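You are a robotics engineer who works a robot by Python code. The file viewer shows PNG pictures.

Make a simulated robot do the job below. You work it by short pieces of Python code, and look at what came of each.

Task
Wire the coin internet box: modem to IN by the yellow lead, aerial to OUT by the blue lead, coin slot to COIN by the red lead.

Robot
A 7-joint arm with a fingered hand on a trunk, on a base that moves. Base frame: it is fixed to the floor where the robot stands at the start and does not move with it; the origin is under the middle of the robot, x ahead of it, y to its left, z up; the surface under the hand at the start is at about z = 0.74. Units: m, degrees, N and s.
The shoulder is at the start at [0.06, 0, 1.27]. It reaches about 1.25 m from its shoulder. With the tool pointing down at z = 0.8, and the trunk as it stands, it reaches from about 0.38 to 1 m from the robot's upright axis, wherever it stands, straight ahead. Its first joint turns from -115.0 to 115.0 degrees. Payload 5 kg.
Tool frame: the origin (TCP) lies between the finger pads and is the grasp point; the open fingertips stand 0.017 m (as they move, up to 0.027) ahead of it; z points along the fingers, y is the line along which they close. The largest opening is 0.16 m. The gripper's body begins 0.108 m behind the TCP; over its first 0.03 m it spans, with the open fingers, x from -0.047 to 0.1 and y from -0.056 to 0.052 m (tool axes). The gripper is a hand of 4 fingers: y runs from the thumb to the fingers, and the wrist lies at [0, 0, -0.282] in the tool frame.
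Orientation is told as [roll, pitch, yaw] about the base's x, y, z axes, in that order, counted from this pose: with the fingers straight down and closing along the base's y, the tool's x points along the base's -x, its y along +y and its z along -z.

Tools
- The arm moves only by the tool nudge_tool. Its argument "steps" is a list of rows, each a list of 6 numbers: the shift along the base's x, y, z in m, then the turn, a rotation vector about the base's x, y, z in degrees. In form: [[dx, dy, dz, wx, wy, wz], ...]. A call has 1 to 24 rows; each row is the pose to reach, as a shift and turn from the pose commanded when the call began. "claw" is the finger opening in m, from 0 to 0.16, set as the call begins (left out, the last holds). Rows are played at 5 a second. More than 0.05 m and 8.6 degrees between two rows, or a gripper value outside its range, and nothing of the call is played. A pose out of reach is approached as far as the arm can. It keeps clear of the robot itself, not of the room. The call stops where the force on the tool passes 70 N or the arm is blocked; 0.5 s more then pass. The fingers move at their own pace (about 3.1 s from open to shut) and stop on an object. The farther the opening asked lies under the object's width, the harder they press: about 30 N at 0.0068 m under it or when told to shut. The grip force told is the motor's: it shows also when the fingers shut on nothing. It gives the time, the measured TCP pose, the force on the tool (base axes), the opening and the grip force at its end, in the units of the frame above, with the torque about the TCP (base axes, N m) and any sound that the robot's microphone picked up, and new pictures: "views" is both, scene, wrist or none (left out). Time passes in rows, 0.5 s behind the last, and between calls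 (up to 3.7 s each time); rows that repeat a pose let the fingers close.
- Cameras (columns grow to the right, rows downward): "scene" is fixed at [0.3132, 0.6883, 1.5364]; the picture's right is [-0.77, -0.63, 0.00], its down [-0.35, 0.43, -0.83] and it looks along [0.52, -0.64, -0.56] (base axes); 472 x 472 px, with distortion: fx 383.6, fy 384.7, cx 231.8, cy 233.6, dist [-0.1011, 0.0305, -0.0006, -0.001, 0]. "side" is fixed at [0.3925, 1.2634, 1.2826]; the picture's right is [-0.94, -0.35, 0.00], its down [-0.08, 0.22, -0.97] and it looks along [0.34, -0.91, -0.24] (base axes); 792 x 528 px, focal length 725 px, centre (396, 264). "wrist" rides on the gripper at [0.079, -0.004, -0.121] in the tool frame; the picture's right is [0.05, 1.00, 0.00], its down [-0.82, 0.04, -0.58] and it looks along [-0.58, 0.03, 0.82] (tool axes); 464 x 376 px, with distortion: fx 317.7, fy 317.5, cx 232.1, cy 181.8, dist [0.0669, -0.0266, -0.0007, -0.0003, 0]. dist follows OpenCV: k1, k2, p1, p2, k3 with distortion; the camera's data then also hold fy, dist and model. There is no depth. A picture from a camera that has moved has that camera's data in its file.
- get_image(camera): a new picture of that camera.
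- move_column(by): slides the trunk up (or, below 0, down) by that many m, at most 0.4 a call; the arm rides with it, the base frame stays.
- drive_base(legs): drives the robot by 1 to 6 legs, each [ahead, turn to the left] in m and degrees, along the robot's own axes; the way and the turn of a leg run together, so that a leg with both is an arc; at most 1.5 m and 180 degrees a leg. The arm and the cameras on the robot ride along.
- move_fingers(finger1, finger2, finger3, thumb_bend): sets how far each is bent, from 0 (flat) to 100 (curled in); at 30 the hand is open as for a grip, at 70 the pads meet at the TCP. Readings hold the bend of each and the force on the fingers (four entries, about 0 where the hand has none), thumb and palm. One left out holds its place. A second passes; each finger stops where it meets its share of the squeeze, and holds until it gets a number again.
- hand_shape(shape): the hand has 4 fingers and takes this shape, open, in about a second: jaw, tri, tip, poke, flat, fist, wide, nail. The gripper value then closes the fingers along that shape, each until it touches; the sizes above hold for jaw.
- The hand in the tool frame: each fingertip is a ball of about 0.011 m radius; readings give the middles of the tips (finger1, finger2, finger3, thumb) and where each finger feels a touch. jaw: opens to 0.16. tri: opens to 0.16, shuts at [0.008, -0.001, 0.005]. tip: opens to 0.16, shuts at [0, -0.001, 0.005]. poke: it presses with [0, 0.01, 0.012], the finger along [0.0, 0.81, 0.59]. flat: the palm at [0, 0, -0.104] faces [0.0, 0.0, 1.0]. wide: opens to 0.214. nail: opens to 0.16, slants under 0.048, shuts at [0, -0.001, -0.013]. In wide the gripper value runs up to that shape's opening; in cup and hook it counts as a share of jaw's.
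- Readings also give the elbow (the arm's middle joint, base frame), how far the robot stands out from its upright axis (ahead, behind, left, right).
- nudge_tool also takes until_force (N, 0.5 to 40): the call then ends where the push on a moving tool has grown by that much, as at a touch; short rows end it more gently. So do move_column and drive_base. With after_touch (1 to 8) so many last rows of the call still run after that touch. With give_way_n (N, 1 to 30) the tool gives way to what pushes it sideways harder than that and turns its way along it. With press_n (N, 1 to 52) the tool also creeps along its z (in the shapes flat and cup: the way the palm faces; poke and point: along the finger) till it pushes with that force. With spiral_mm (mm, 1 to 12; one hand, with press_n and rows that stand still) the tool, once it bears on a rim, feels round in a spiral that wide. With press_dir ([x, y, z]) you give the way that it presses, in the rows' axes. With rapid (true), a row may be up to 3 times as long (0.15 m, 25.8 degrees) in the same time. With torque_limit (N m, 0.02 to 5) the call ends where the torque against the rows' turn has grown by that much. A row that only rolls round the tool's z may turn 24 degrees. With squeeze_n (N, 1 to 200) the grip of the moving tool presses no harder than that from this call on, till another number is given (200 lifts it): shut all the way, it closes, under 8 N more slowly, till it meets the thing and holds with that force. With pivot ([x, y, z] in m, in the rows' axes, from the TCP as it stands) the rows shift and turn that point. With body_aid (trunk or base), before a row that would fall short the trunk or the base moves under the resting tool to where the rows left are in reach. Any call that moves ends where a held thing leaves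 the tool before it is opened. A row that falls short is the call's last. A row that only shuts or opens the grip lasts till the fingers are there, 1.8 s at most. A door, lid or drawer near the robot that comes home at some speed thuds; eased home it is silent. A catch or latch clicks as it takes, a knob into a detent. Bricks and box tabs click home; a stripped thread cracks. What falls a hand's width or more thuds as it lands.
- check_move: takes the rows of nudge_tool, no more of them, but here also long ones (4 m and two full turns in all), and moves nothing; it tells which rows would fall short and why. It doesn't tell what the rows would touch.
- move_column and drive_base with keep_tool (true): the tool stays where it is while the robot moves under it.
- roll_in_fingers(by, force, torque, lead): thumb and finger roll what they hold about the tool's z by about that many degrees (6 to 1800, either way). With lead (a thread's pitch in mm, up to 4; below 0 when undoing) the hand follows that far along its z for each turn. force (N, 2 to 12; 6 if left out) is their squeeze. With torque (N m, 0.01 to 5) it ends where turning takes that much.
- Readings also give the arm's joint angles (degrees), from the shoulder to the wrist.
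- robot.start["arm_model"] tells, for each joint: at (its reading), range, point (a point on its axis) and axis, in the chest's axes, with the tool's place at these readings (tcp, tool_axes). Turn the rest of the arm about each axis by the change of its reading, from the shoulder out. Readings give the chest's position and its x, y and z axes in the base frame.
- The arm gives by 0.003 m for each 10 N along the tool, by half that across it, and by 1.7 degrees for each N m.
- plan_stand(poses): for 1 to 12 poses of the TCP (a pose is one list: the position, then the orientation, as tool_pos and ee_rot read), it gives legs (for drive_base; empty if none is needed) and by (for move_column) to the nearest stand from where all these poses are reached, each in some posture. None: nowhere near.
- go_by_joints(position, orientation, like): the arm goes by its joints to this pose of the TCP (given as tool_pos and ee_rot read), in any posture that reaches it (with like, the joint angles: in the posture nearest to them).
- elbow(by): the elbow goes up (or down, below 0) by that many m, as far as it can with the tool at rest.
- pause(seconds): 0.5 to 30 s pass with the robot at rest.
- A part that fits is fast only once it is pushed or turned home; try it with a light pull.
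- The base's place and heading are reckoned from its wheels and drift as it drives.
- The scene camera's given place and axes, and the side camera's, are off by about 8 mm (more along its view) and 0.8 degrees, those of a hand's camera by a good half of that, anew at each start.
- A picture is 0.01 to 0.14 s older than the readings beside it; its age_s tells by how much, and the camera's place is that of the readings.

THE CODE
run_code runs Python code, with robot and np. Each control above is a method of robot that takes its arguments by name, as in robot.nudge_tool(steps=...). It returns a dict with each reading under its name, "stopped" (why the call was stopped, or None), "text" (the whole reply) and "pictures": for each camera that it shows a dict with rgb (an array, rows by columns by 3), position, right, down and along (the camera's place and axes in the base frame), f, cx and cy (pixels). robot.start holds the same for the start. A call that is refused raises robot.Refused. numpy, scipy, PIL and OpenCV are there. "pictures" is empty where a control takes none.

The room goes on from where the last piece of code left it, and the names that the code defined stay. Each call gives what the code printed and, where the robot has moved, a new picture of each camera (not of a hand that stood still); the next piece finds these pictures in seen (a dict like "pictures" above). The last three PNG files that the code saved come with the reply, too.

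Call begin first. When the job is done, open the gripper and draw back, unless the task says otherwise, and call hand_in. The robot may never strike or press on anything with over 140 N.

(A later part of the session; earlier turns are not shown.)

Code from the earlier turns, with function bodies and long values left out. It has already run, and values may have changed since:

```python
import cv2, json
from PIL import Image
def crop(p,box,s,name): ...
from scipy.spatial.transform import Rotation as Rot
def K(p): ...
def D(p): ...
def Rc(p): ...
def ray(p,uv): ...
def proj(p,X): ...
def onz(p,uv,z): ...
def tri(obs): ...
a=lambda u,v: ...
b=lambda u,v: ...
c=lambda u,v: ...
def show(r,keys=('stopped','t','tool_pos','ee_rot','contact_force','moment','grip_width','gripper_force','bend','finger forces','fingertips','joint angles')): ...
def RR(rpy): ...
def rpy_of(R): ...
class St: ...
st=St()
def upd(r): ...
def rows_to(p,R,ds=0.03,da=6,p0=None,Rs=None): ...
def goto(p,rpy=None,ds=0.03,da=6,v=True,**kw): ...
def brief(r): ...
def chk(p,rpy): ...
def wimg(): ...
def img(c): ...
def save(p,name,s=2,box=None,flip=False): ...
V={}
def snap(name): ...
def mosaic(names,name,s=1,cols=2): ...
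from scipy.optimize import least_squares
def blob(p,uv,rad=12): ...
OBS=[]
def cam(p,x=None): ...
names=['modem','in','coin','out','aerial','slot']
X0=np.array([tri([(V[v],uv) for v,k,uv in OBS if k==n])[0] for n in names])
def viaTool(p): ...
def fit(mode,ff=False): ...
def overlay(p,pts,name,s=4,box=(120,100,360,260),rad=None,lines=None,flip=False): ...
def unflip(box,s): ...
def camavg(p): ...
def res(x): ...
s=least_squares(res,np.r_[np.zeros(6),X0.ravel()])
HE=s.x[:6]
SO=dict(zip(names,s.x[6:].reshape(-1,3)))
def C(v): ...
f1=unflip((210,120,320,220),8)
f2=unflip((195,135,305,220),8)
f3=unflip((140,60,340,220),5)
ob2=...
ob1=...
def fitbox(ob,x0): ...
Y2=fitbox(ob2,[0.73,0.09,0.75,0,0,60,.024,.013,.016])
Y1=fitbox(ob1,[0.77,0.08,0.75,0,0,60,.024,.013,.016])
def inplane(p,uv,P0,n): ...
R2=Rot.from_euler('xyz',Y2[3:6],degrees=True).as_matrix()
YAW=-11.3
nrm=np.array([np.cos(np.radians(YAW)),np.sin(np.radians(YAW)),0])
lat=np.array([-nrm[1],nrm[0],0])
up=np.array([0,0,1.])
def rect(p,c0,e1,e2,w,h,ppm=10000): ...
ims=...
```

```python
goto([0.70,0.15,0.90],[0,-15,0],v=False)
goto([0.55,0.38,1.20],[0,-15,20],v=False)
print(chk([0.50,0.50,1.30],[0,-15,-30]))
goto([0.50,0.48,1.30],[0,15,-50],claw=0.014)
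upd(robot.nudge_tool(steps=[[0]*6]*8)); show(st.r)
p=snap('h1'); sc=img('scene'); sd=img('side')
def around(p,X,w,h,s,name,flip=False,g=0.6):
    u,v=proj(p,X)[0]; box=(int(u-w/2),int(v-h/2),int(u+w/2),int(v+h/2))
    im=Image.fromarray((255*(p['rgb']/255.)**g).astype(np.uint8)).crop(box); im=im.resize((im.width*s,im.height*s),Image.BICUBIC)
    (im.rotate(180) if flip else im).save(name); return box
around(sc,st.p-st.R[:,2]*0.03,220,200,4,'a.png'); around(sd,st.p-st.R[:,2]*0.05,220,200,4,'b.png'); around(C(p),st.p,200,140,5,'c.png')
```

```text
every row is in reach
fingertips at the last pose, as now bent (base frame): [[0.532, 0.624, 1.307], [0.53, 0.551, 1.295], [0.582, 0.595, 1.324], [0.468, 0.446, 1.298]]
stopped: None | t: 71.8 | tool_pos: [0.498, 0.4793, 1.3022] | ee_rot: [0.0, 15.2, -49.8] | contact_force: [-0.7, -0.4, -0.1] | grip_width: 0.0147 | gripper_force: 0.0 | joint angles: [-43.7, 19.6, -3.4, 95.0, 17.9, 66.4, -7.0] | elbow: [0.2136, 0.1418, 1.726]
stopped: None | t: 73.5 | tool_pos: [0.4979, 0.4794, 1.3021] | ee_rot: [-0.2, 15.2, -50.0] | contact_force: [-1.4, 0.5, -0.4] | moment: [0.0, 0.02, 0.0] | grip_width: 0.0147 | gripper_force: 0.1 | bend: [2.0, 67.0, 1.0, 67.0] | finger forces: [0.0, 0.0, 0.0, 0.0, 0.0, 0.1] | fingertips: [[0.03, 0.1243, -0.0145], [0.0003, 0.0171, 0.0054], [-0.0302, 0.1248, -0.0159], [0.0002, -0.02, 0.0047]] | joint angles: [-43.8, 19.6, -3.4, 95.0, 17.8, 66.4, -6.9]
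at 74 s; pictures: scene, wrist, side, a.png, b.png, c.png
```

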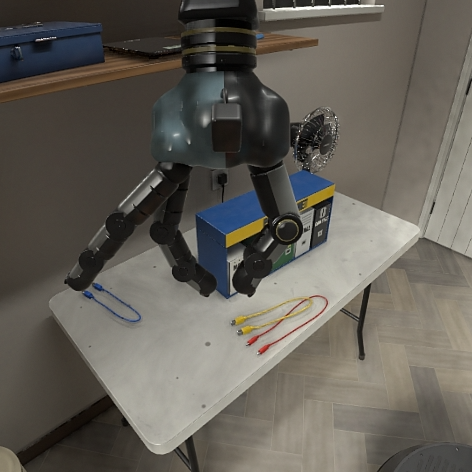

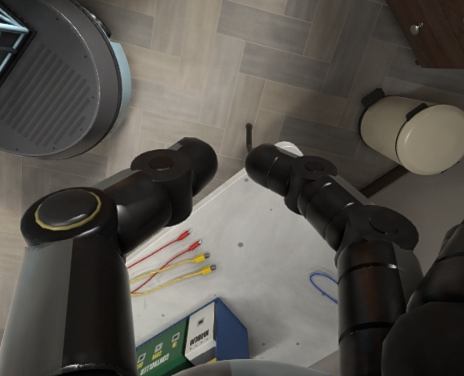

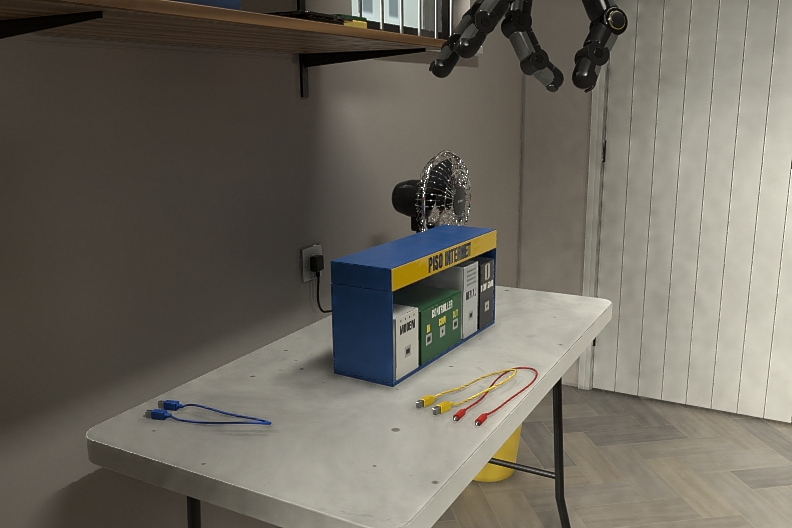

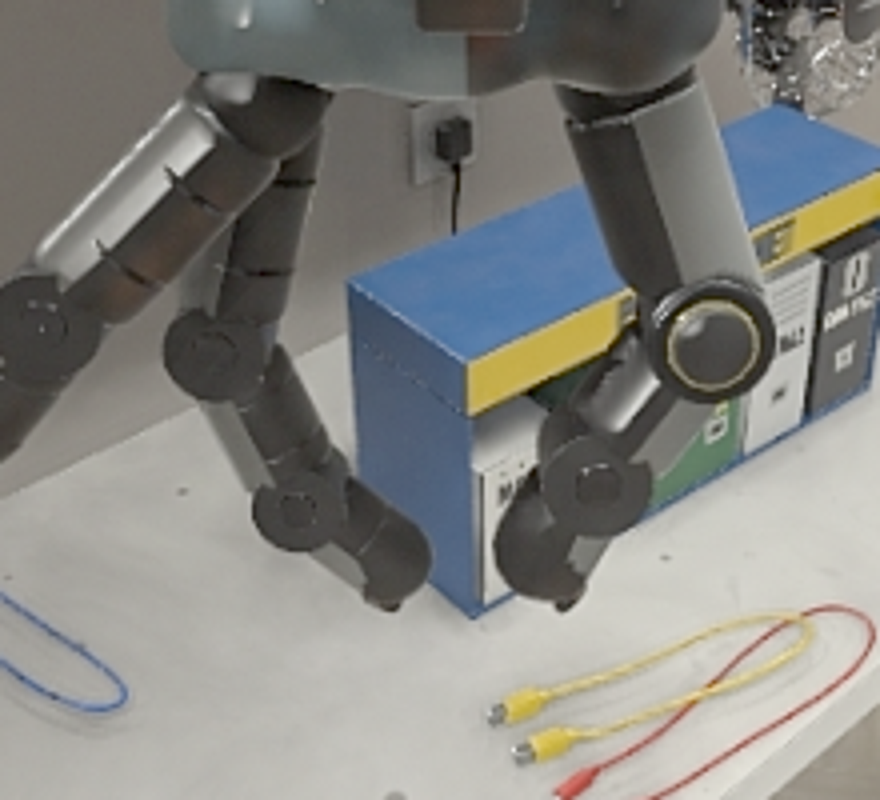

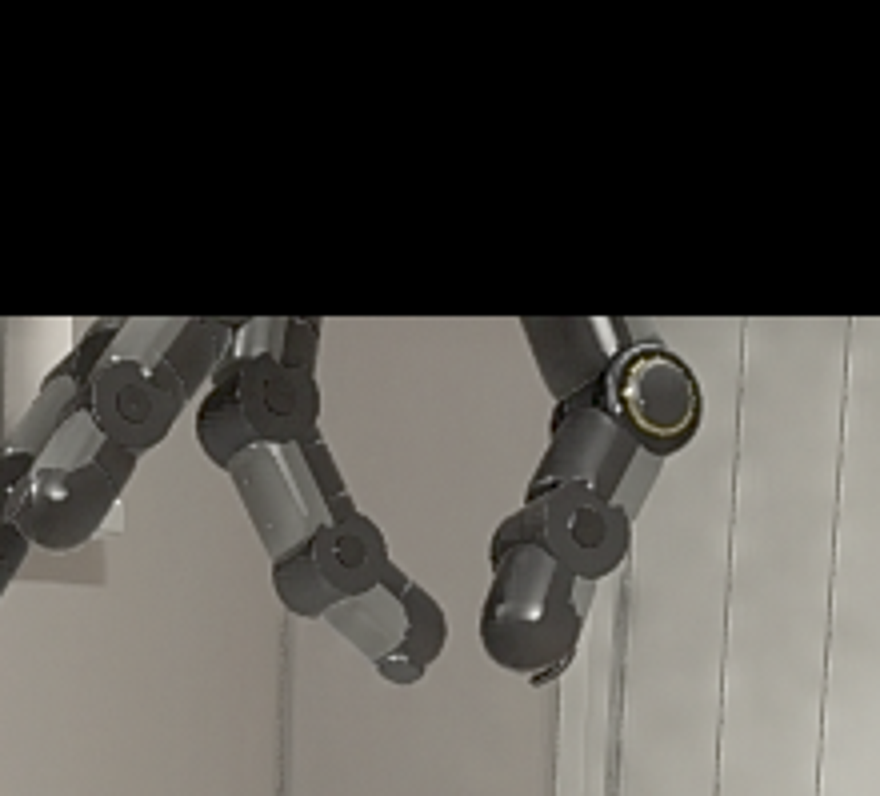

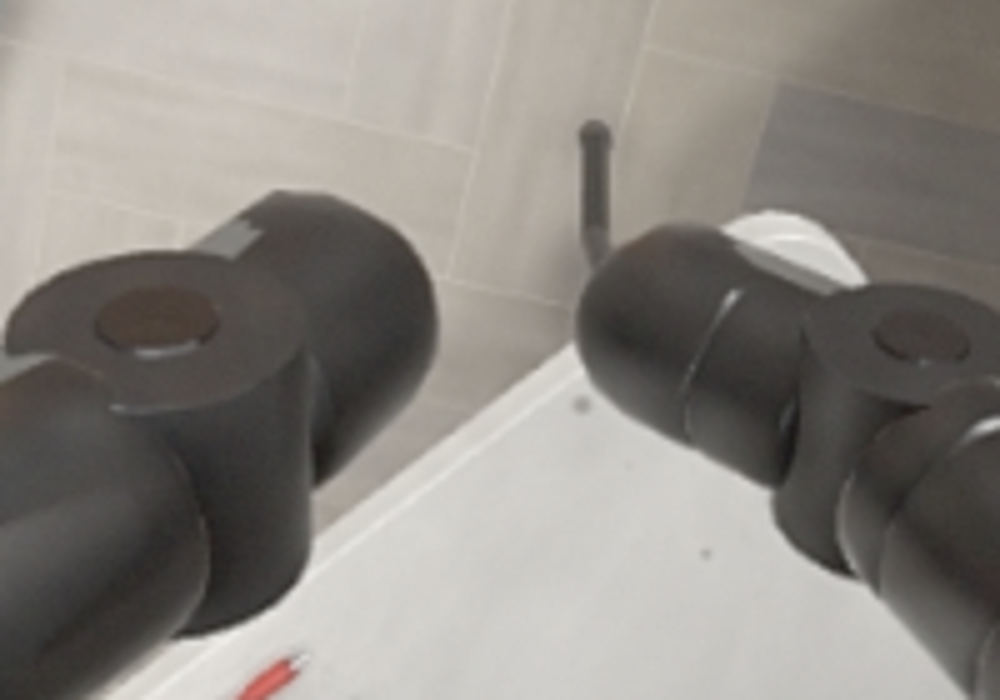

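```python
goto([0.52,0.48,1.26],[0,25,-48],v=False)
def prof(name):
    sc=img('scene'); u,v=proj(sc,st.p-st.R[:,2]*0.03)[0]
    im=Image.fromarray((255*(sc['rgb']/255.)**0.6).astype(np.uint8)).crop((int(u-80),int(v-55),int(u+80),int(v+55))); return np.array(im.resize((480,330),Image.BICUBIC))
ims=[prof('')]
for f2_,th in [(73,60),(76,56),(79,52)]:
    upd(robot.move_fingers(finger2=f2_,thumb_bend=th)); upd(robot.pause(seconds=1.0)); show(st.r,('grip_width','bend','fingertips','shape')); ims.append(prof(''))
upd(robot.hand_shape(shape='nail')); upd(robot.nudge_tool(steps=[[0]*6]*12,claw=0.03)); show(st.r,('grip_width','bend','fingertips','shape')); ims.append(prof(''))
upd(robot.nudge_tool(steps=[[0]*6]*4,claw=0.012)); show(st.r,('grip_width','bend','fingertips','shape')); ims.append(prof(''))
mosaic(ims,'a.png')
p=snap('h2'); sd=img('side');around(sd,st.p-st.R[:,2]*0.02,160,100,6,'b.png'); around(C(p),st.p,200,140,5,'c.png')
```

```text
grip_width: 0.1462 | bend: [2.0, 73.0, 1.0, 60.0] | fingertips: [[0.03, 0.1243, -0.0145], [0.0002, 0.0048, 0.0019], [-0.0302, 0.1248, -0.0159], [0.0002, -0.0331, 0.0036]] | shape: fingers
grip_width: 0.1537 | bend: [2.0, 76.0, 1.0, 56.0] | fingertips: [[0.03, 0.1243, -0.0145], [-0.0001, -0.002, -0.0027], [-0.0302, 0.1248, -0.0159], [0.0003, -0.0394, 0.0042]] | shape: fingers
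grip_width: 0.1622 | bend: [2.0, 79.0, 1.0, 52.0] | fingertips: [[0.03, 0.1243, -0.0145], [-0.0001, -0.0073, -0.0078], [-0.0302, 0.1248, -0.0159], [-0.0003, -0.0495, 0.0043]] | shape: fingers
grip_width: 0.0304 | bend: [1.0, 68.0, 2.0, 53.0] | fingertips: [[0.03, 0.1243, -0.0145], [0.0001, 0.0255, -0.0112], [-0.0302, 0.1228, -0.0128], [0.0, -0.0276, -0.0136]] | shape: nail
grip_width: 0.0114 | bend: [3.0, 72.0, 2.0, 58.0] | fingertips: [[0.0306, 0.1227, -0.0121], [0.0003, 0.0158, -0.0121], [-0.0302, 0.1228, -0.0128], [-0.0006, -0.0184, -0.0141]] | shape: nail
at 90 s; pictures: scene, wrist, side, a.png, b.png, c.png
```

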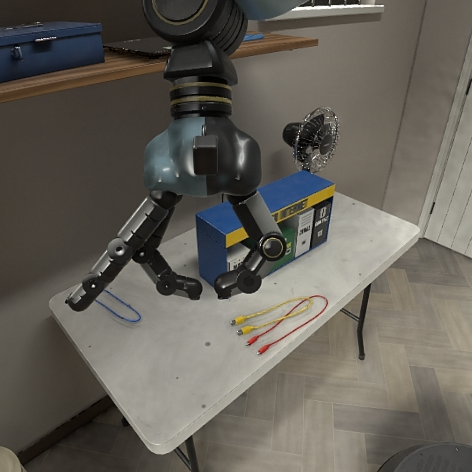

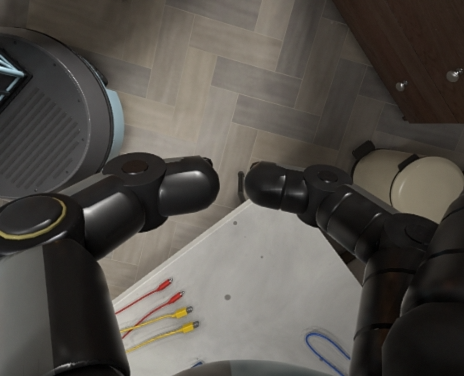

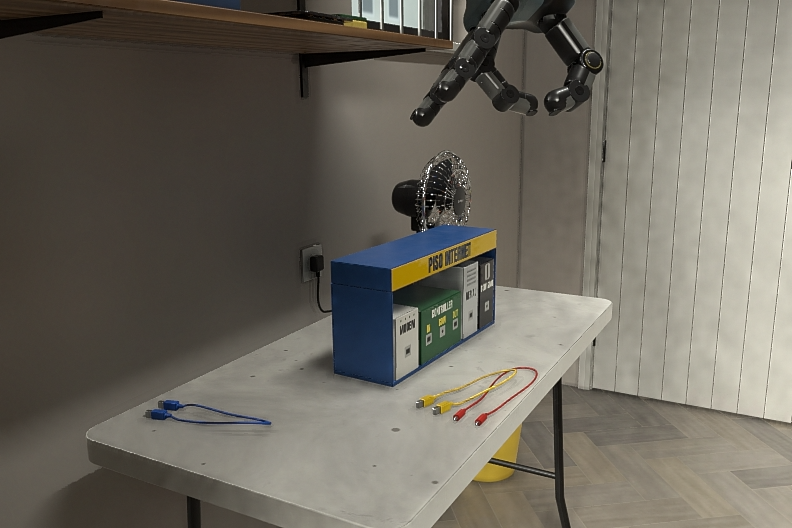

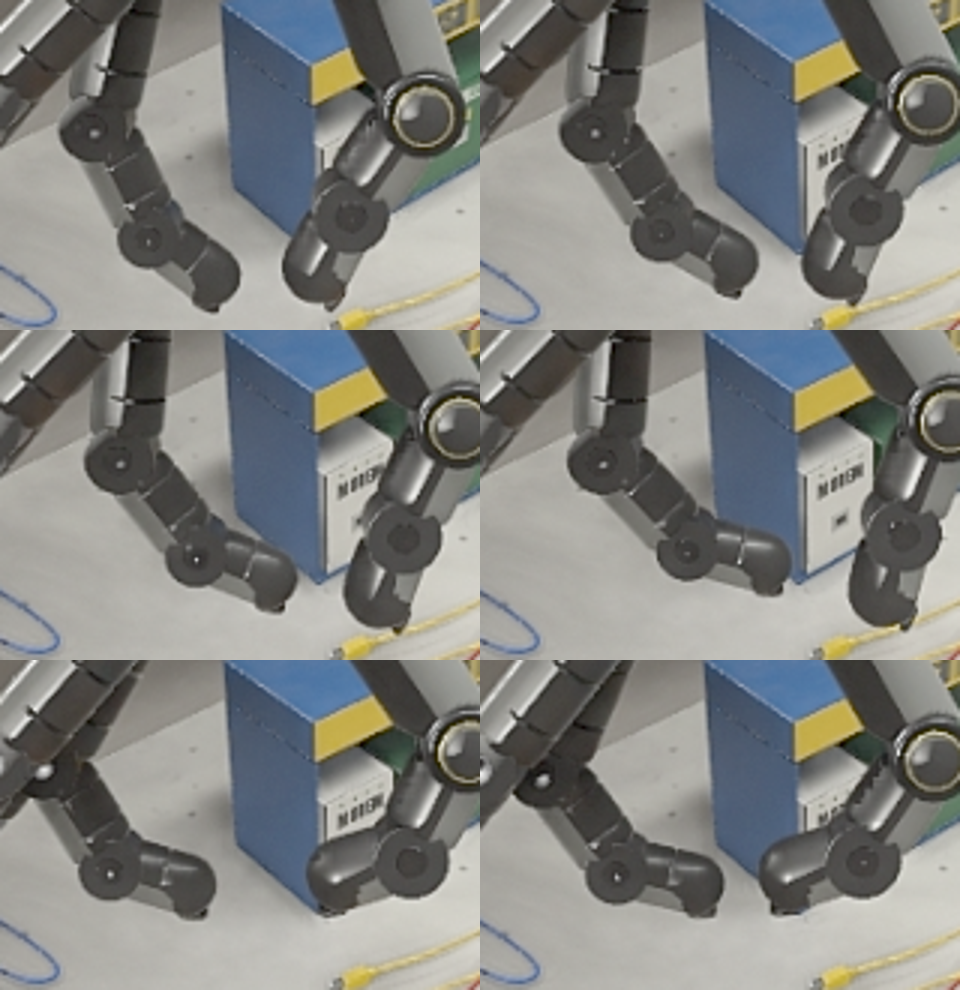

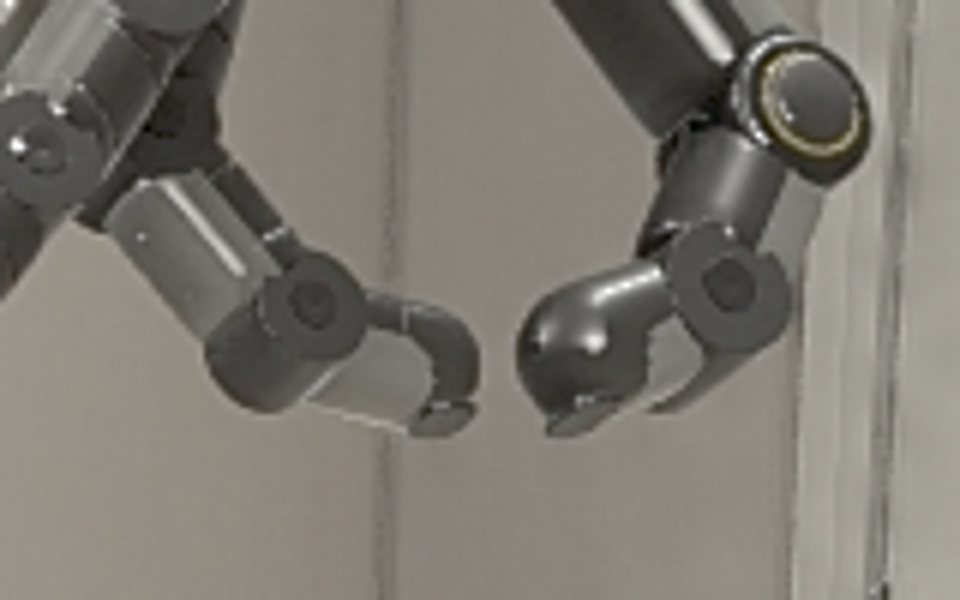

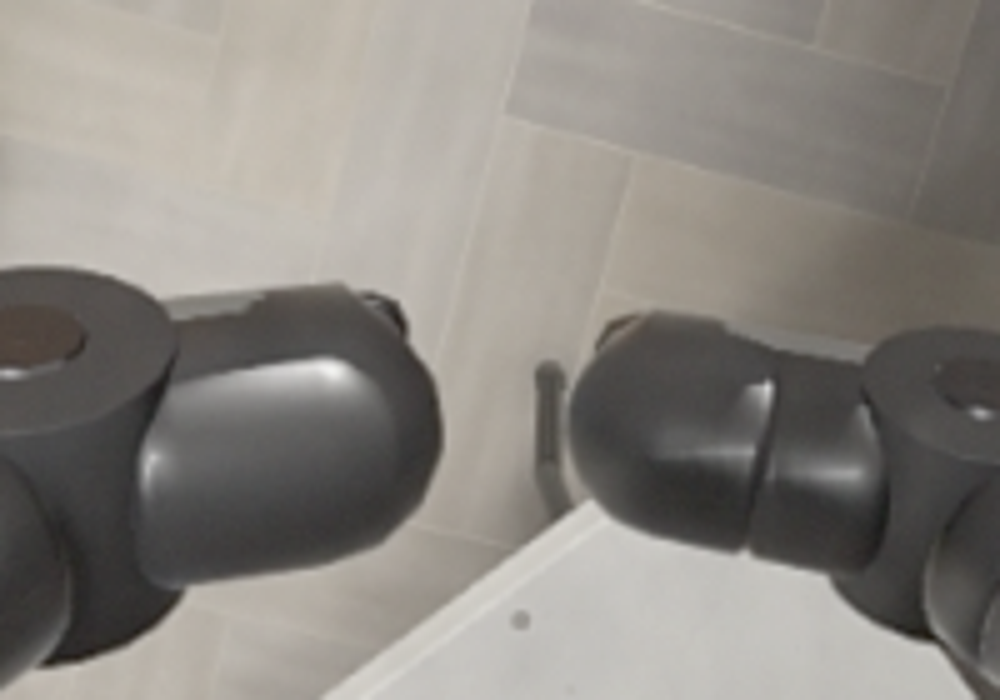

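```python
upd(robot.hand_shape(shape='tip')); upd(robot.nudge_tool(steps=[[0]*6],claw=0.025))
goto([0.66,0.32,1.0],[0,0,0],v=False)
goto([0.80,0.26,0.775],[0,-28,20])
def touch(d,dist,f=2,step=0.002,**kw):
    d=np.array(d,float); n=min(24,int(np.ceil(dist/step)))
    r=upd(robot.nudge_tool(steps=[list(np.r_[d*dist*(i+1)/n,0,0,0]) for i in range(n)],until_force=f,**kw)); return r
r=touch([0,0,-1],0.03,2.5,0.0015); print(r['text'])
def tips(): return st.p+np.array(st.r['fingertips'])@st.R.T
print(tips())
p=snap('t1'); print(st.r['text']); print(tips())
sd=img('side'); around(sd,st.p,160,100,6,'b.png')
```

```text
stopped: None | t: 99.4 | tool_pos: [0.8008, 0.2626, 0.7742] | ee_rot: [-0.2, -28.0, 20.0] | contact_force: [0.1, 0.0, 0.1] | grip_width: 0.0246 | gripper_force: 0.1 | joint angles: [-21.7, 64.2, -2.9, 97.6, -10.9, -10.0, -77.6] | elbow: [0.4953, 0.1708, 1.4488]
t: 102.5
tool_pos: [0.8019, 0.26, 0.761]
ee_rot: [-0.3, -28.2, 19.8]
contact_force: [-0.6, 0.0, 1.4]
moment: [-0.03, 0.0, 0.0]
grip_width: 0.0245
gripper_force: 0.0
shape: tip
bend: [1.0, 64.0, 3.0, 64.0]
finger forces: [0.0, 0.0, 0.0, 0.0, 1.8, 0.0]
fingertips: [[0.0298, 0.1244, -0.0145], [-0.001, 0.0238, 0.006], [-0.0296, 0.1217, -0.0122], [0.0001, -0.0249, 0.0044]]
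touch: [-, -, -, [0.0079, -0.0283, 0.0193]]
joint angles: [-22.1, 65.9, -3.3, 96.6, -10.7, -10.8, -77.3]
elbow: [0.4987, 0.1772, 1.4352]
joints allow a turn about the tool's z of: [340.0, -190.0]
trunk travel left (down, up): [-0.625, 0.365]
robot x, y, heading: [-0.0021, -0.0025, -0.0]
stands out: [0.832, 0.31, 0.401, 0.35]
chest position: [-0.0001, 0.0005, 1.2699]
chest axes: [[1.0, 0.0, 0.0], [0.0, 1.0, -0.0002], [0.0, 0.0002, 1.0]]
stopped in row 13: the force on the tool changed by as much as was asked; the commanded pose now lies on the row's line, as far along as the tool got
[[0.7289 0.366  0.7591]
 [0.7974 0.2836 0.7561]
 [0.7801 0.3815 0.7852]
 [0.8122 0.2372 0.7572]]
t: 103.0
tool_pos: [0.8019, 0.26, 0.7611]
ee_rot: [-0.3, -28.2, 19.8]
contact_force: [0.8, 0.5, 1.3]
mean force: [-0.49, 0.25, 1.11]
moment: [-0.02, -0.04, -0.03]
grip_width: 0.0248
gripper_force: 0.0
shape: tip
bend: [1.0, 64.0, 3.0, 64.0]
finger forces: [0.0, 0.0, 0.0, 0.1, 1.2, 0.1]
fingertips: [[0.0298, 0.1244, -0.0145], [-0.001, 0.0238, 0.006], [-0.0296, 0.1217, -0.0122], [0.0001, -0.0249, 0.0044]]
touch: [-, -, -, [0.0083, -0.0282, 0.0201]]
joint angles: [-22.0, 65.9, -3.3, 96.6, -10.7, -10.8, -77.3]
elbow: [0.4995, 0.1737, 1.4369]
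trunk travel left (down, up): [-0.625, 0.365]
robot x, y, heading: [-0.0021, -0.0025, -0.0]
stands out: [0.832, 0.31, 0.401, 0.35]
chest position: [-0.0001, 0.0005, 1.2699]
chest axes: [[1.0, 0.0, -0.0001], [0.0, 1.0, -0.0002], [0.0001, 0.0002, 1.0]]
[[0.7289 0.366  0.7592]
 [0.7974 0.2836 0.7562]
 [0.7801 0.3815 0.7853]
 [0.8122 0.2372 0.7573]]
at 103 s; pictures: scene, wrist, side, b.png
```

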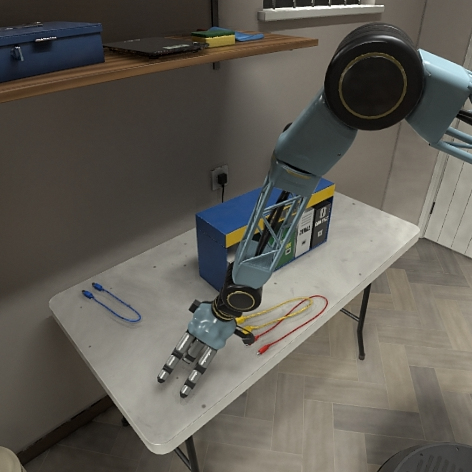

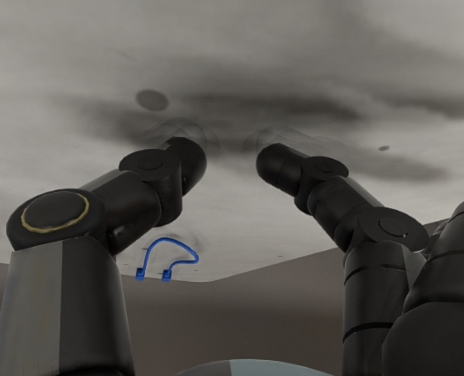

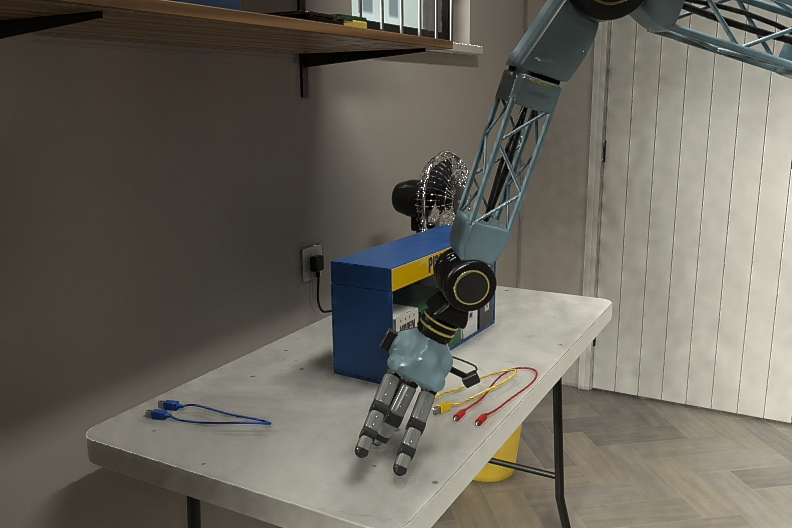

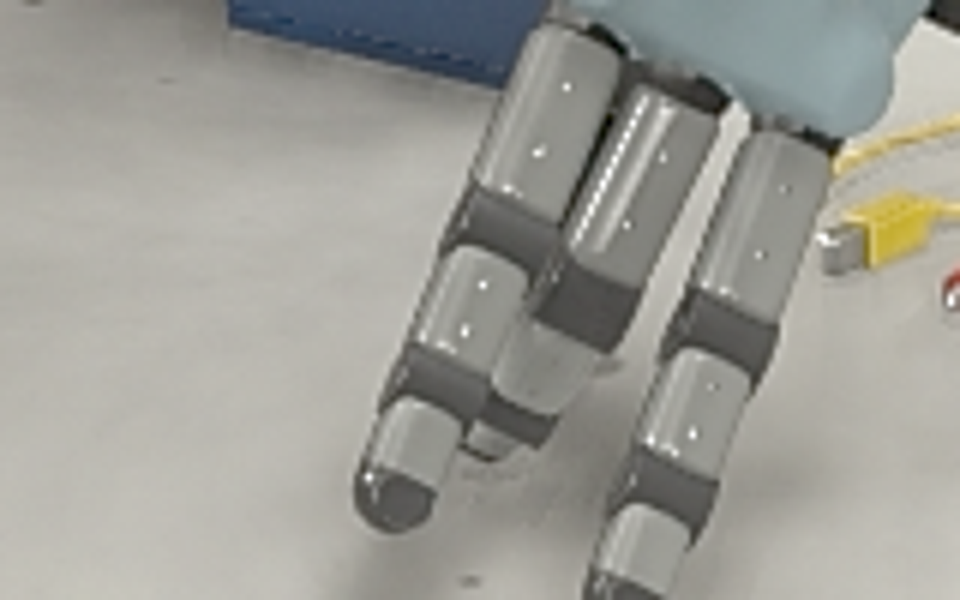

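```python
TZ=0.740
goto(st.p+[0,0,0.08],v=False)
Rp=RR([-10,-30,-65]); F1=np.array([0.030,0.1243,-0.0145])
def hv(yaw): return np.array([np.cos(np.radians(yaw)),np.sin(np.radians(yaw)),0])
side1=hv(Y1[5]-90)
tgt=Y1[:3]+side1*0.0015; tgt[2]=TZ+0.014+0.011
print(chk(tgt+[0,0,0.02]-Rp@F1,[-10,-30,-65]))
goto([0.72,0.14,0.90],[0,-20,-30],v=False)
goto(tgt+[0,0,0.06]-Rp@F1,Rp,v=False)
goto(tgt+[0,0,0.012]-Rp@F1,Rp); upd(robot.pause(seconds=0.5)); print(tips(),tgt)
sd=img('side'); around(sd,tgt,160,100,6,'b.png'); around(img('scene'),tgt,120,100,6,'a.png')
```

```text
every row is in reach
fingertips at the last pose, as now bent (base frame): [[0.775, 0.105, 0.784], [0.693, 0.037, 0.797], [0.795, 0.056, 0.812], [0.649, 0.022, 0.805]]
stopped: None | t: 109.0 | tool_pos: [0.6696, 0.0329, 0.7957] | ee_rot: [-10.1, -30.0, -64.9] | contact_force: [-0.6, 0.1, 0.4] | grip_width: 0.0248 | gripper_force: 0.1 | joint angles: [-49.9, 74.2, -42.8, 103.1, 28.9, 26.5, -20.1] | elbow: [0.397, 0.355, 1.3749]
[[0.7733 0.1056 0.7745]
 [0.6921 0.0369 0.7877]
 [0.7926 0.0569 0.8026]
 [0.6463 0.0222 0.7959]] [0.7755 0.1052 0.765 ]
at 109 s; pictures: scene, wrist, side, b.png, a.png
```

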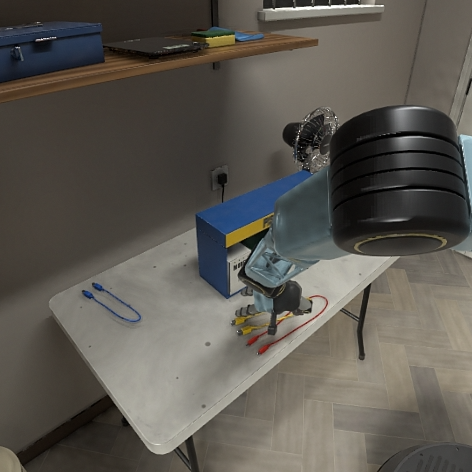

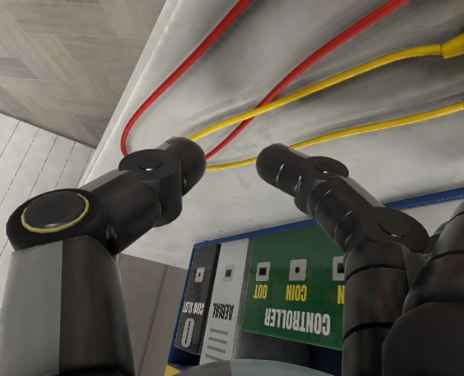

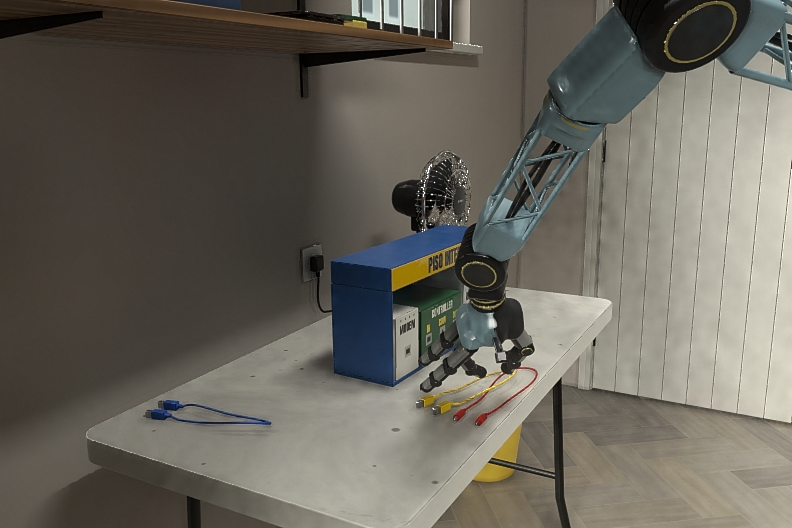

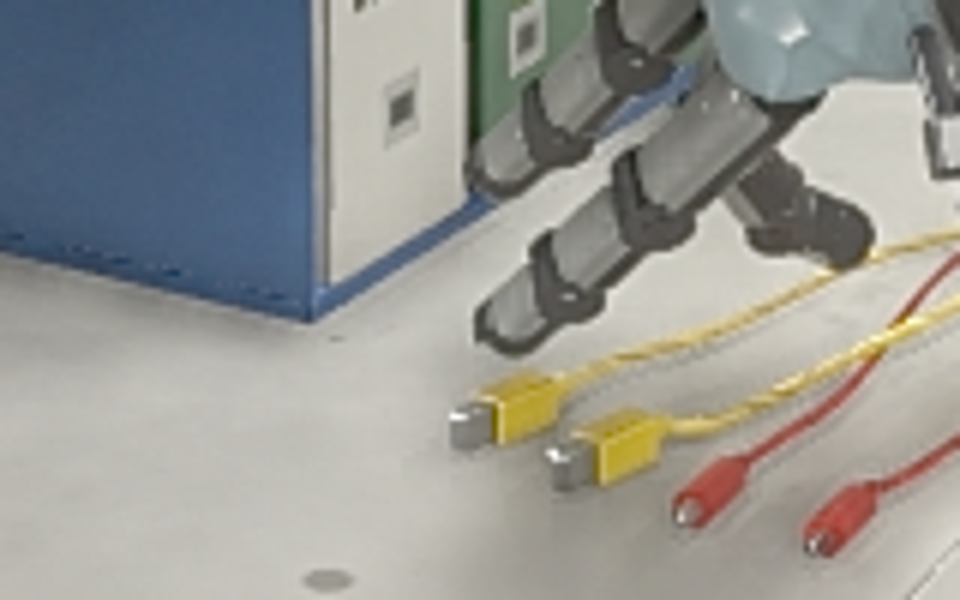

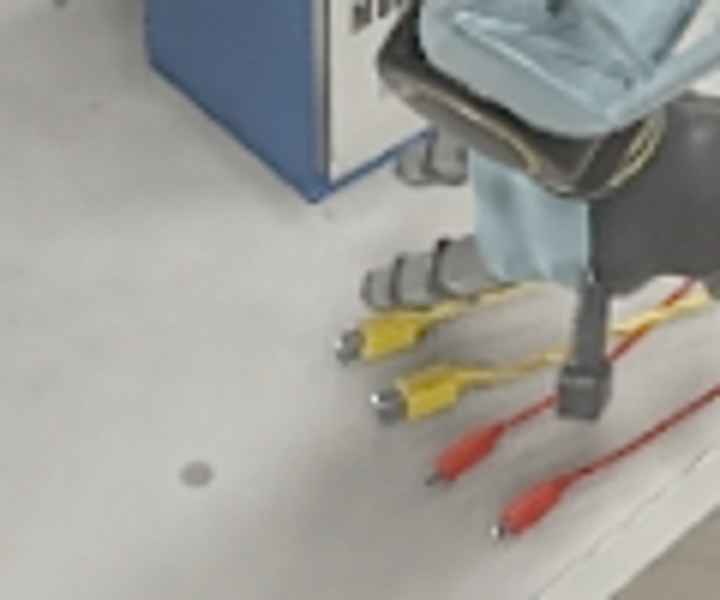

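```python
def rel(d,w=(0,0,0),n=1,**kw):
    return upd(robot.nudge_tool(steps=[list(np.r_[d,w]*(i+1)/n) for i in range(n)],**kw))
def tch(r=None):
    r=r or st.r
    return [l for l in r['text'].split('\n') if l.startswith(('touch','stopped','mean','sound','heard')) or 'sound' in l or 'click' in l or 'thud' in l]
rel([0.001,0,-0.004])
r=touch([0,0,-1],0.014,1.5,0.001); show(r); print(tch()); print(tips())
print([k for k in r.keys()])
sd=img('side'); around(sd,tgt,120,80,8,'b.png')
```

```text
stopped: stopped in row 9: the force on the tool changed by as much as was asked; the commanded pose now lies on the row's line, as far along as the tool got | t: 112.3 | tool_pos: [0.6738, 0.03, 0.7854] | ee_rot: [-9.6, -29.9, -65.1] | contact_force: [0.4, -0.1, 1.7] | moment: [0.16, -0.2, 0.05] | grip_width: 0.0248 | gripper_force: 0.0 | bend: [2.0, 64.0, 3.0, 64.0] | finger forces: [2.2, 0.0, 0.1, 0.0, 0.0, 0.1] | fingertips: [[0.0303, 0.1237, -0.0137], [-0.001, 0.0238, 0.006], [-0.0296, 0.1217, -0.0122], [0.0001, -0.0249, 0.0044]] | joint angles: [-49.2, 75.0, -42.2, 102.3, 29.0, 25.8, -19.9]
['touch: [[0.035, 0.1243, -0.0066], -, -, -]', "stopped in row 9: the force on the tool changed by as much as was asked; the commanded pose now lies on the row's line, as far along as the tool got"]
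[[0.7769 0.1029 0.7641]
 [0.6966 0.0342 0.7773]
 [0.797  0.0544 0.793 ]
 [0.6509 0.0193 0.7852]]
['stopped', 'text', 't', 'tool_pos', 'ee_rot', 'contact_force', 'moment', 'grip_width', 'gripper_force', 'shape', 'bend', 'finger forces', 'fingertips', 'touch', 'joint angles', 'elbow', "joints allow a turn about the tool's z of", 'trunk travel left (down, up)', 'robot x, y, heading', 'stands out', 'chest position', 'chest axes', 'stopped in row 9', 'pictures']
at 112 s; pictures: scene, wrist, side, b.png
```

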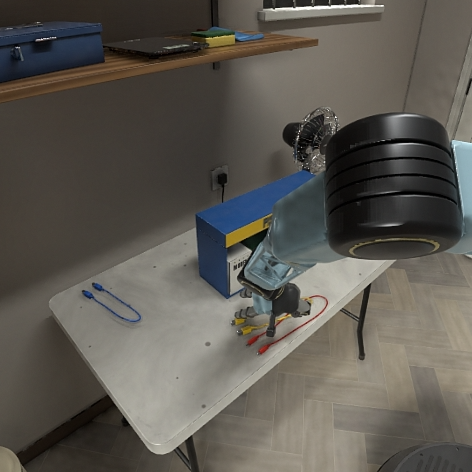

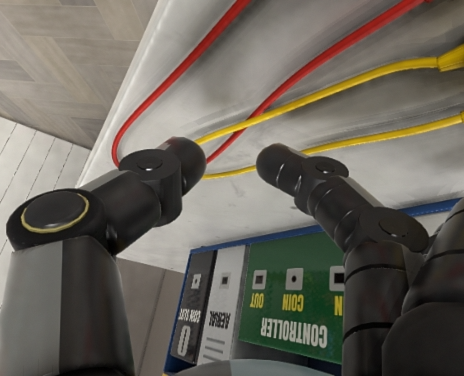

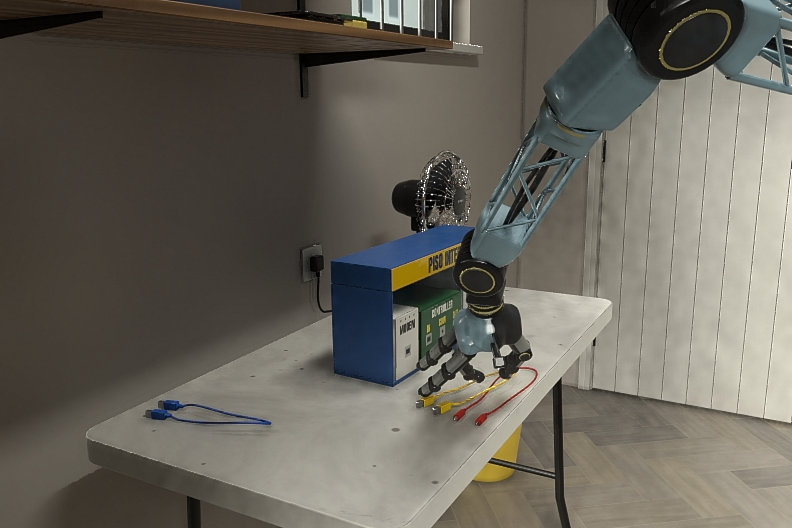

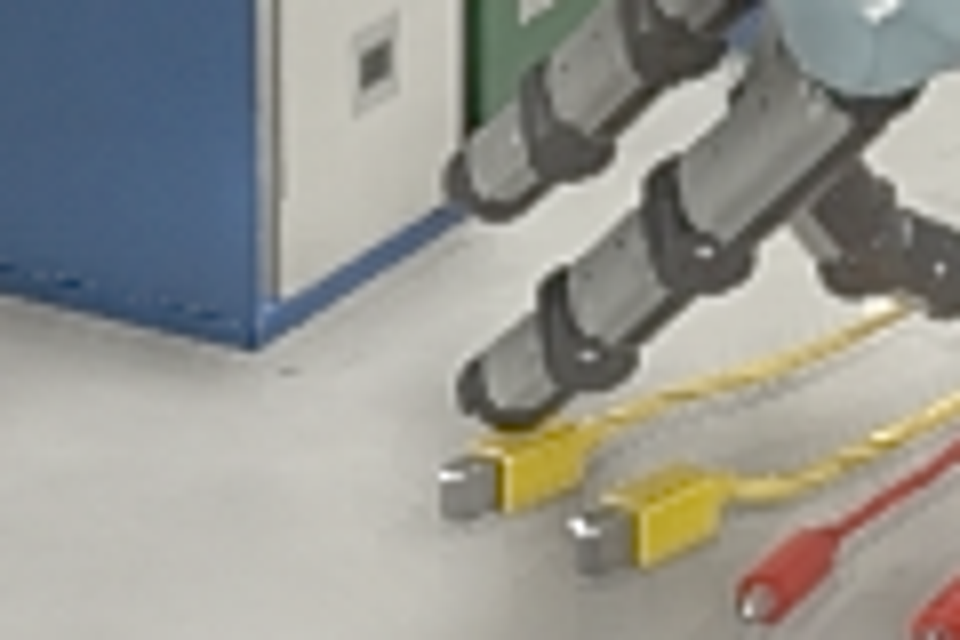

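```python
def rollpath(phi,d0=5,rb=10.):
    f=np.radians(phi); fc=(12-d0)/rb
    rot=lambda y,z:np.array([y*np.cos(f)+z*np.sin(f),-y*np.sin(f)+z*np.cos(f)])
    q=rot(-(d0+rb*f),14+rb) if f<=fc else rot(-12,14)+rb*np.array([np.sin(fc),np.cos(fc)])
    return (q-np.array([-d0,14+rb]))/1000
def rollrows(side,a0,a1,n,extra=0.0):
    q0=rollpath(a0); return [list(np.r_[side*(q[0]-q0[0])+up*(q[1]-q0[1]-extra*(i+1)/n),0,0,0]) for i,q in enumerate(rollpath(a) for a in np.linspace(a0,a1,n+1)[1:])]
r=upd(robot.nudge_tool(steps=rollrows(side1,0,50,10,0.001))); show(r); print(tch()); print(tips()[0])
sd=img('side'); around(sd,tgt,120,80,8,'b.png')
```

```text
stopped: None | t: 114.7 | tool_pos: [0.6872, 0.0253, 0.7858] | ee_rot: [-10.1, -30.0, -65.2] | contact_force: [-0.2, 0.9, 0.0] | moment: [-0.03, 0.04, -0.01] | grip_width: 0.0248 | gripper_force: 0.1 | bend: [3.0, 64.0, 3.0, 64.0] | finger forces: [0.1, 0.0, 0.0, 0.1, 0.1, 0.1] | fingertips: [[0.0299, 0.123, -0.0131], [-0.001, 0.0238, 0.006], [-0.0296, 0.1217, -0.0122], [0.0001, -0.0249, 0.0044]] | joint angles: [-48.1, 75.6, -42.7, 100.3, 28.5, 27.4, -19.8]
[]
[0.7902 0.0966 0.7633]
at 115 s; pictures: scene, wrist, side, b.png
```

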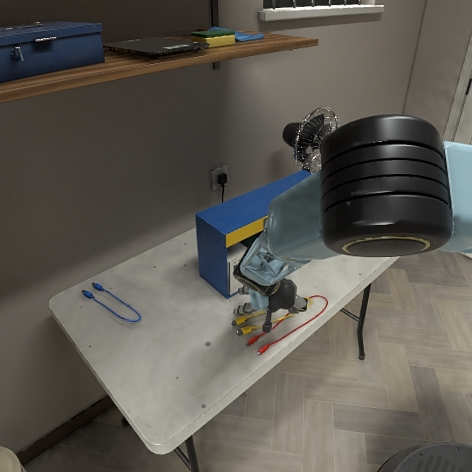

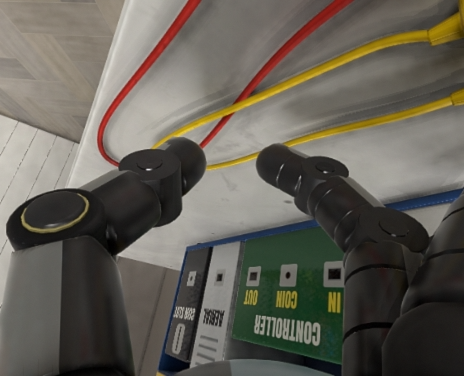

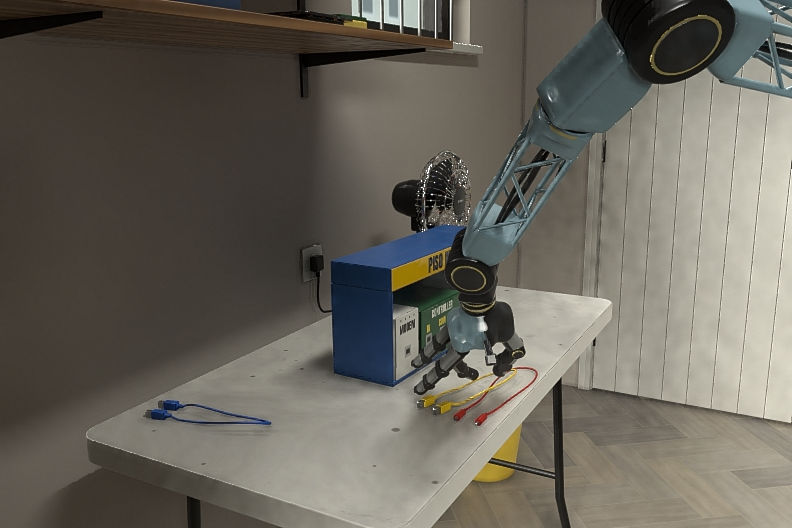

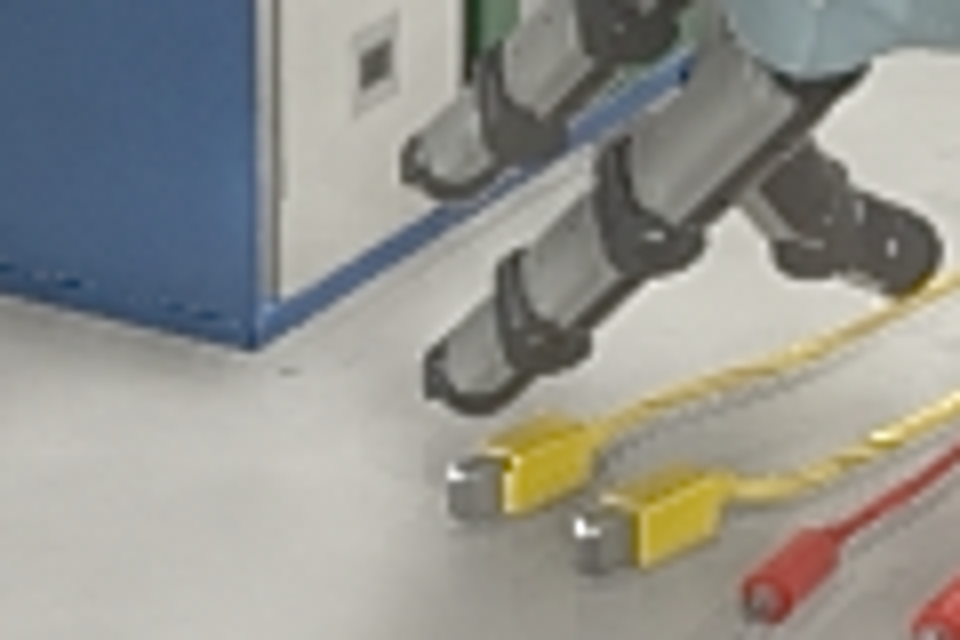

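```python
def sideshot(X,w=60,h=40,s=8,c='side'):
    p=img(c); u,v=proj(p,X)[0]
    im=Image.fromarray((255*(p['rgb']/255.)**0.7).astype(np.uint8)).crop((int(u-w/2),int(v-h/2),int(u+w/2),int(v+h/2))); return np.array(im.resize((w*s,h*s),Image.BICUBIC))
rel([0,0,0.006])
want=Y1[:3]-side1*0.002; d=want-tips()[0]; d[2]=0; rel(d,n=3)
r=touch([0,0,-1],0.014,2,0.001); print(tips()[0],r['finger forces'],tch())
ims=[sideshot(tgt)]
for i in range(5):
    r=rel(side1*0.003,n=2); print(tips()[0],(tips()[0]-Y1[:3])@side1,r['finger forces'],r['contact_force'],tch()); ims.append(sideshot(tgt))
    if r['finger forces'][0]<0.5: break
mosaic(ims,'a.png')
```

```text
[0.7743 0.1065 0.7662] [1.4, 0.0, 0.1, 0.1, 0.0, 0.0] ['touch: [[0.0355, 0.1261, -0.0078], -, -, -]', "stopped in row 10: the force on the tool changed by as much as was asked; the commanded pose now lies on the row's line, as far along as the tool got"]
[0.7748 0.1046 0.7645] 0.0011779422598463022 [2.6, 0.1, 0.0, 0.0, 0.1, 0.1] [0.8, 0.8, 2.7] ['touch: [[0.0348, 0.1241, -0.0052], -, -, -]']
[0.7847 0.1076 0.7655] 0.008889932327918616 [0.1, 0.0, 0.0, 0.0, 0.0, 0.0] [0.6, 0.1, -0.4] []
at 120 s; pictures: scene, wrist, side, a.png
```

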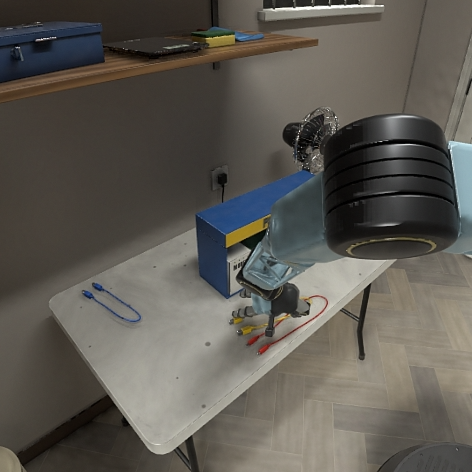

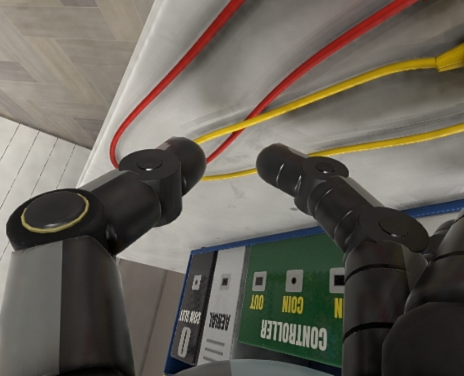

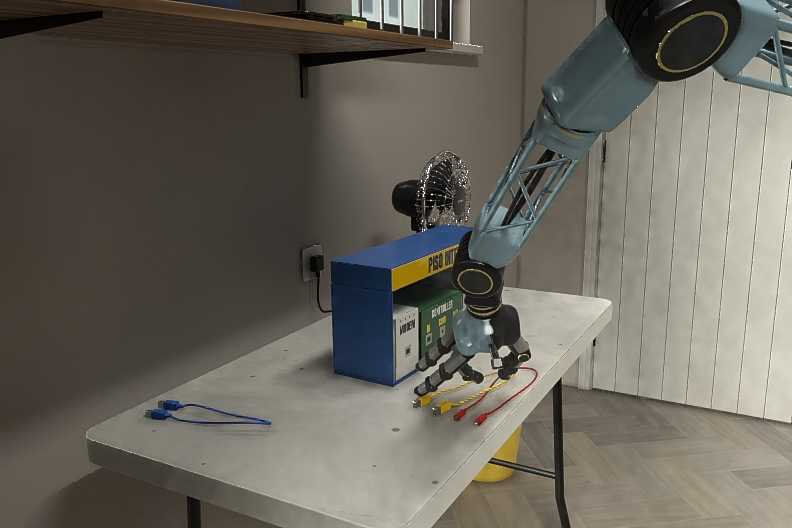

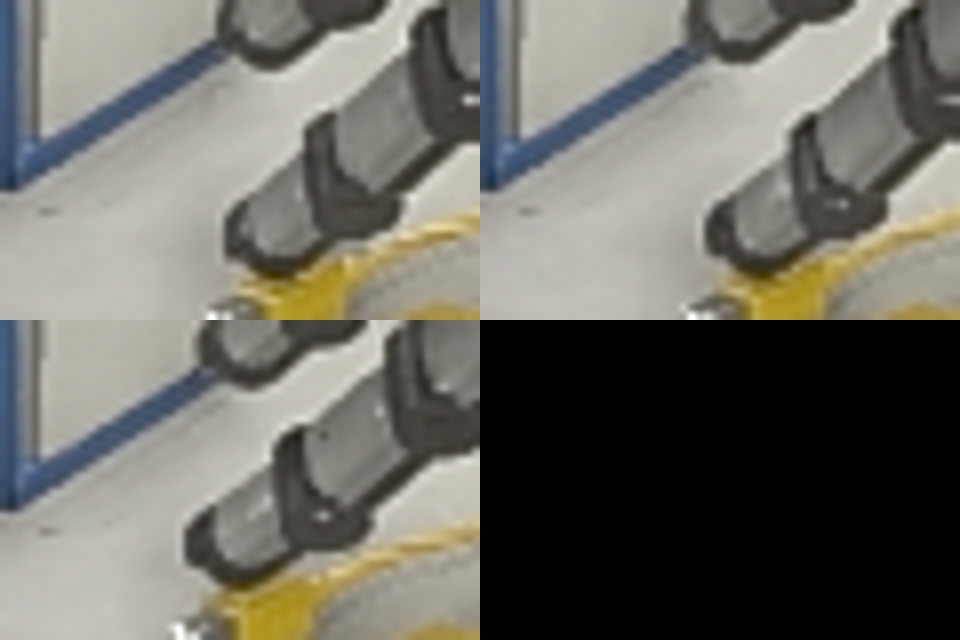

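```python
r=touch([0,0,-1],0.008,2,0.001); print(tips()[0],r['finger forces'],tch())
ims=[sideshot(tips()[0]-[0,0,0.03],100,70,4)]
for i in range(2):
    r=rel(hv(62)*0.03,n=6,press_n=2.5,press_dir=[0,0,-1]); print(tips()[0],r['finger forces'],r['contact_force'],tch()); ims.append(sideshot(tips()[0]-[0,0,0.03],100,70,4))
rel([0,0,0.04],n=3); ims.append(sideshot(tips()[0]-[0,0,0.07],100,70,4))
mosaic(ims,'a.png')
```

```text
[0.7784 0.105  0.7628] [3.0, 0.0, 0.0, 0.1, 0.1, 0.0] ['touch: [[0.0353, 0.1249, -0.0068], -, -, -]', "stopped in row 3: the force on the tool changed by as much as was asked; the commanded pose now lies on the row's line, as far along as the tool got"]
[0.7921 0.1279 0.7641] [3.7, 0.0, 0.0, 0.0, 0.0, 0.1] [-0.8, -1.6, 3.8] ['touch: [[0.0348, 0.1234, -0.0055], -, -, -]']
[0.8085 0.156  0.7636] [2.5, 0.0, 0.0, 0.0, 0.0, 0.0] [-0.5, -0.6, 3.1] ['touch: [[0.0342, 0.1259, -0.0086], -, -, -]']
at 126 s; pictures: scene, wrist, side, a.png
```

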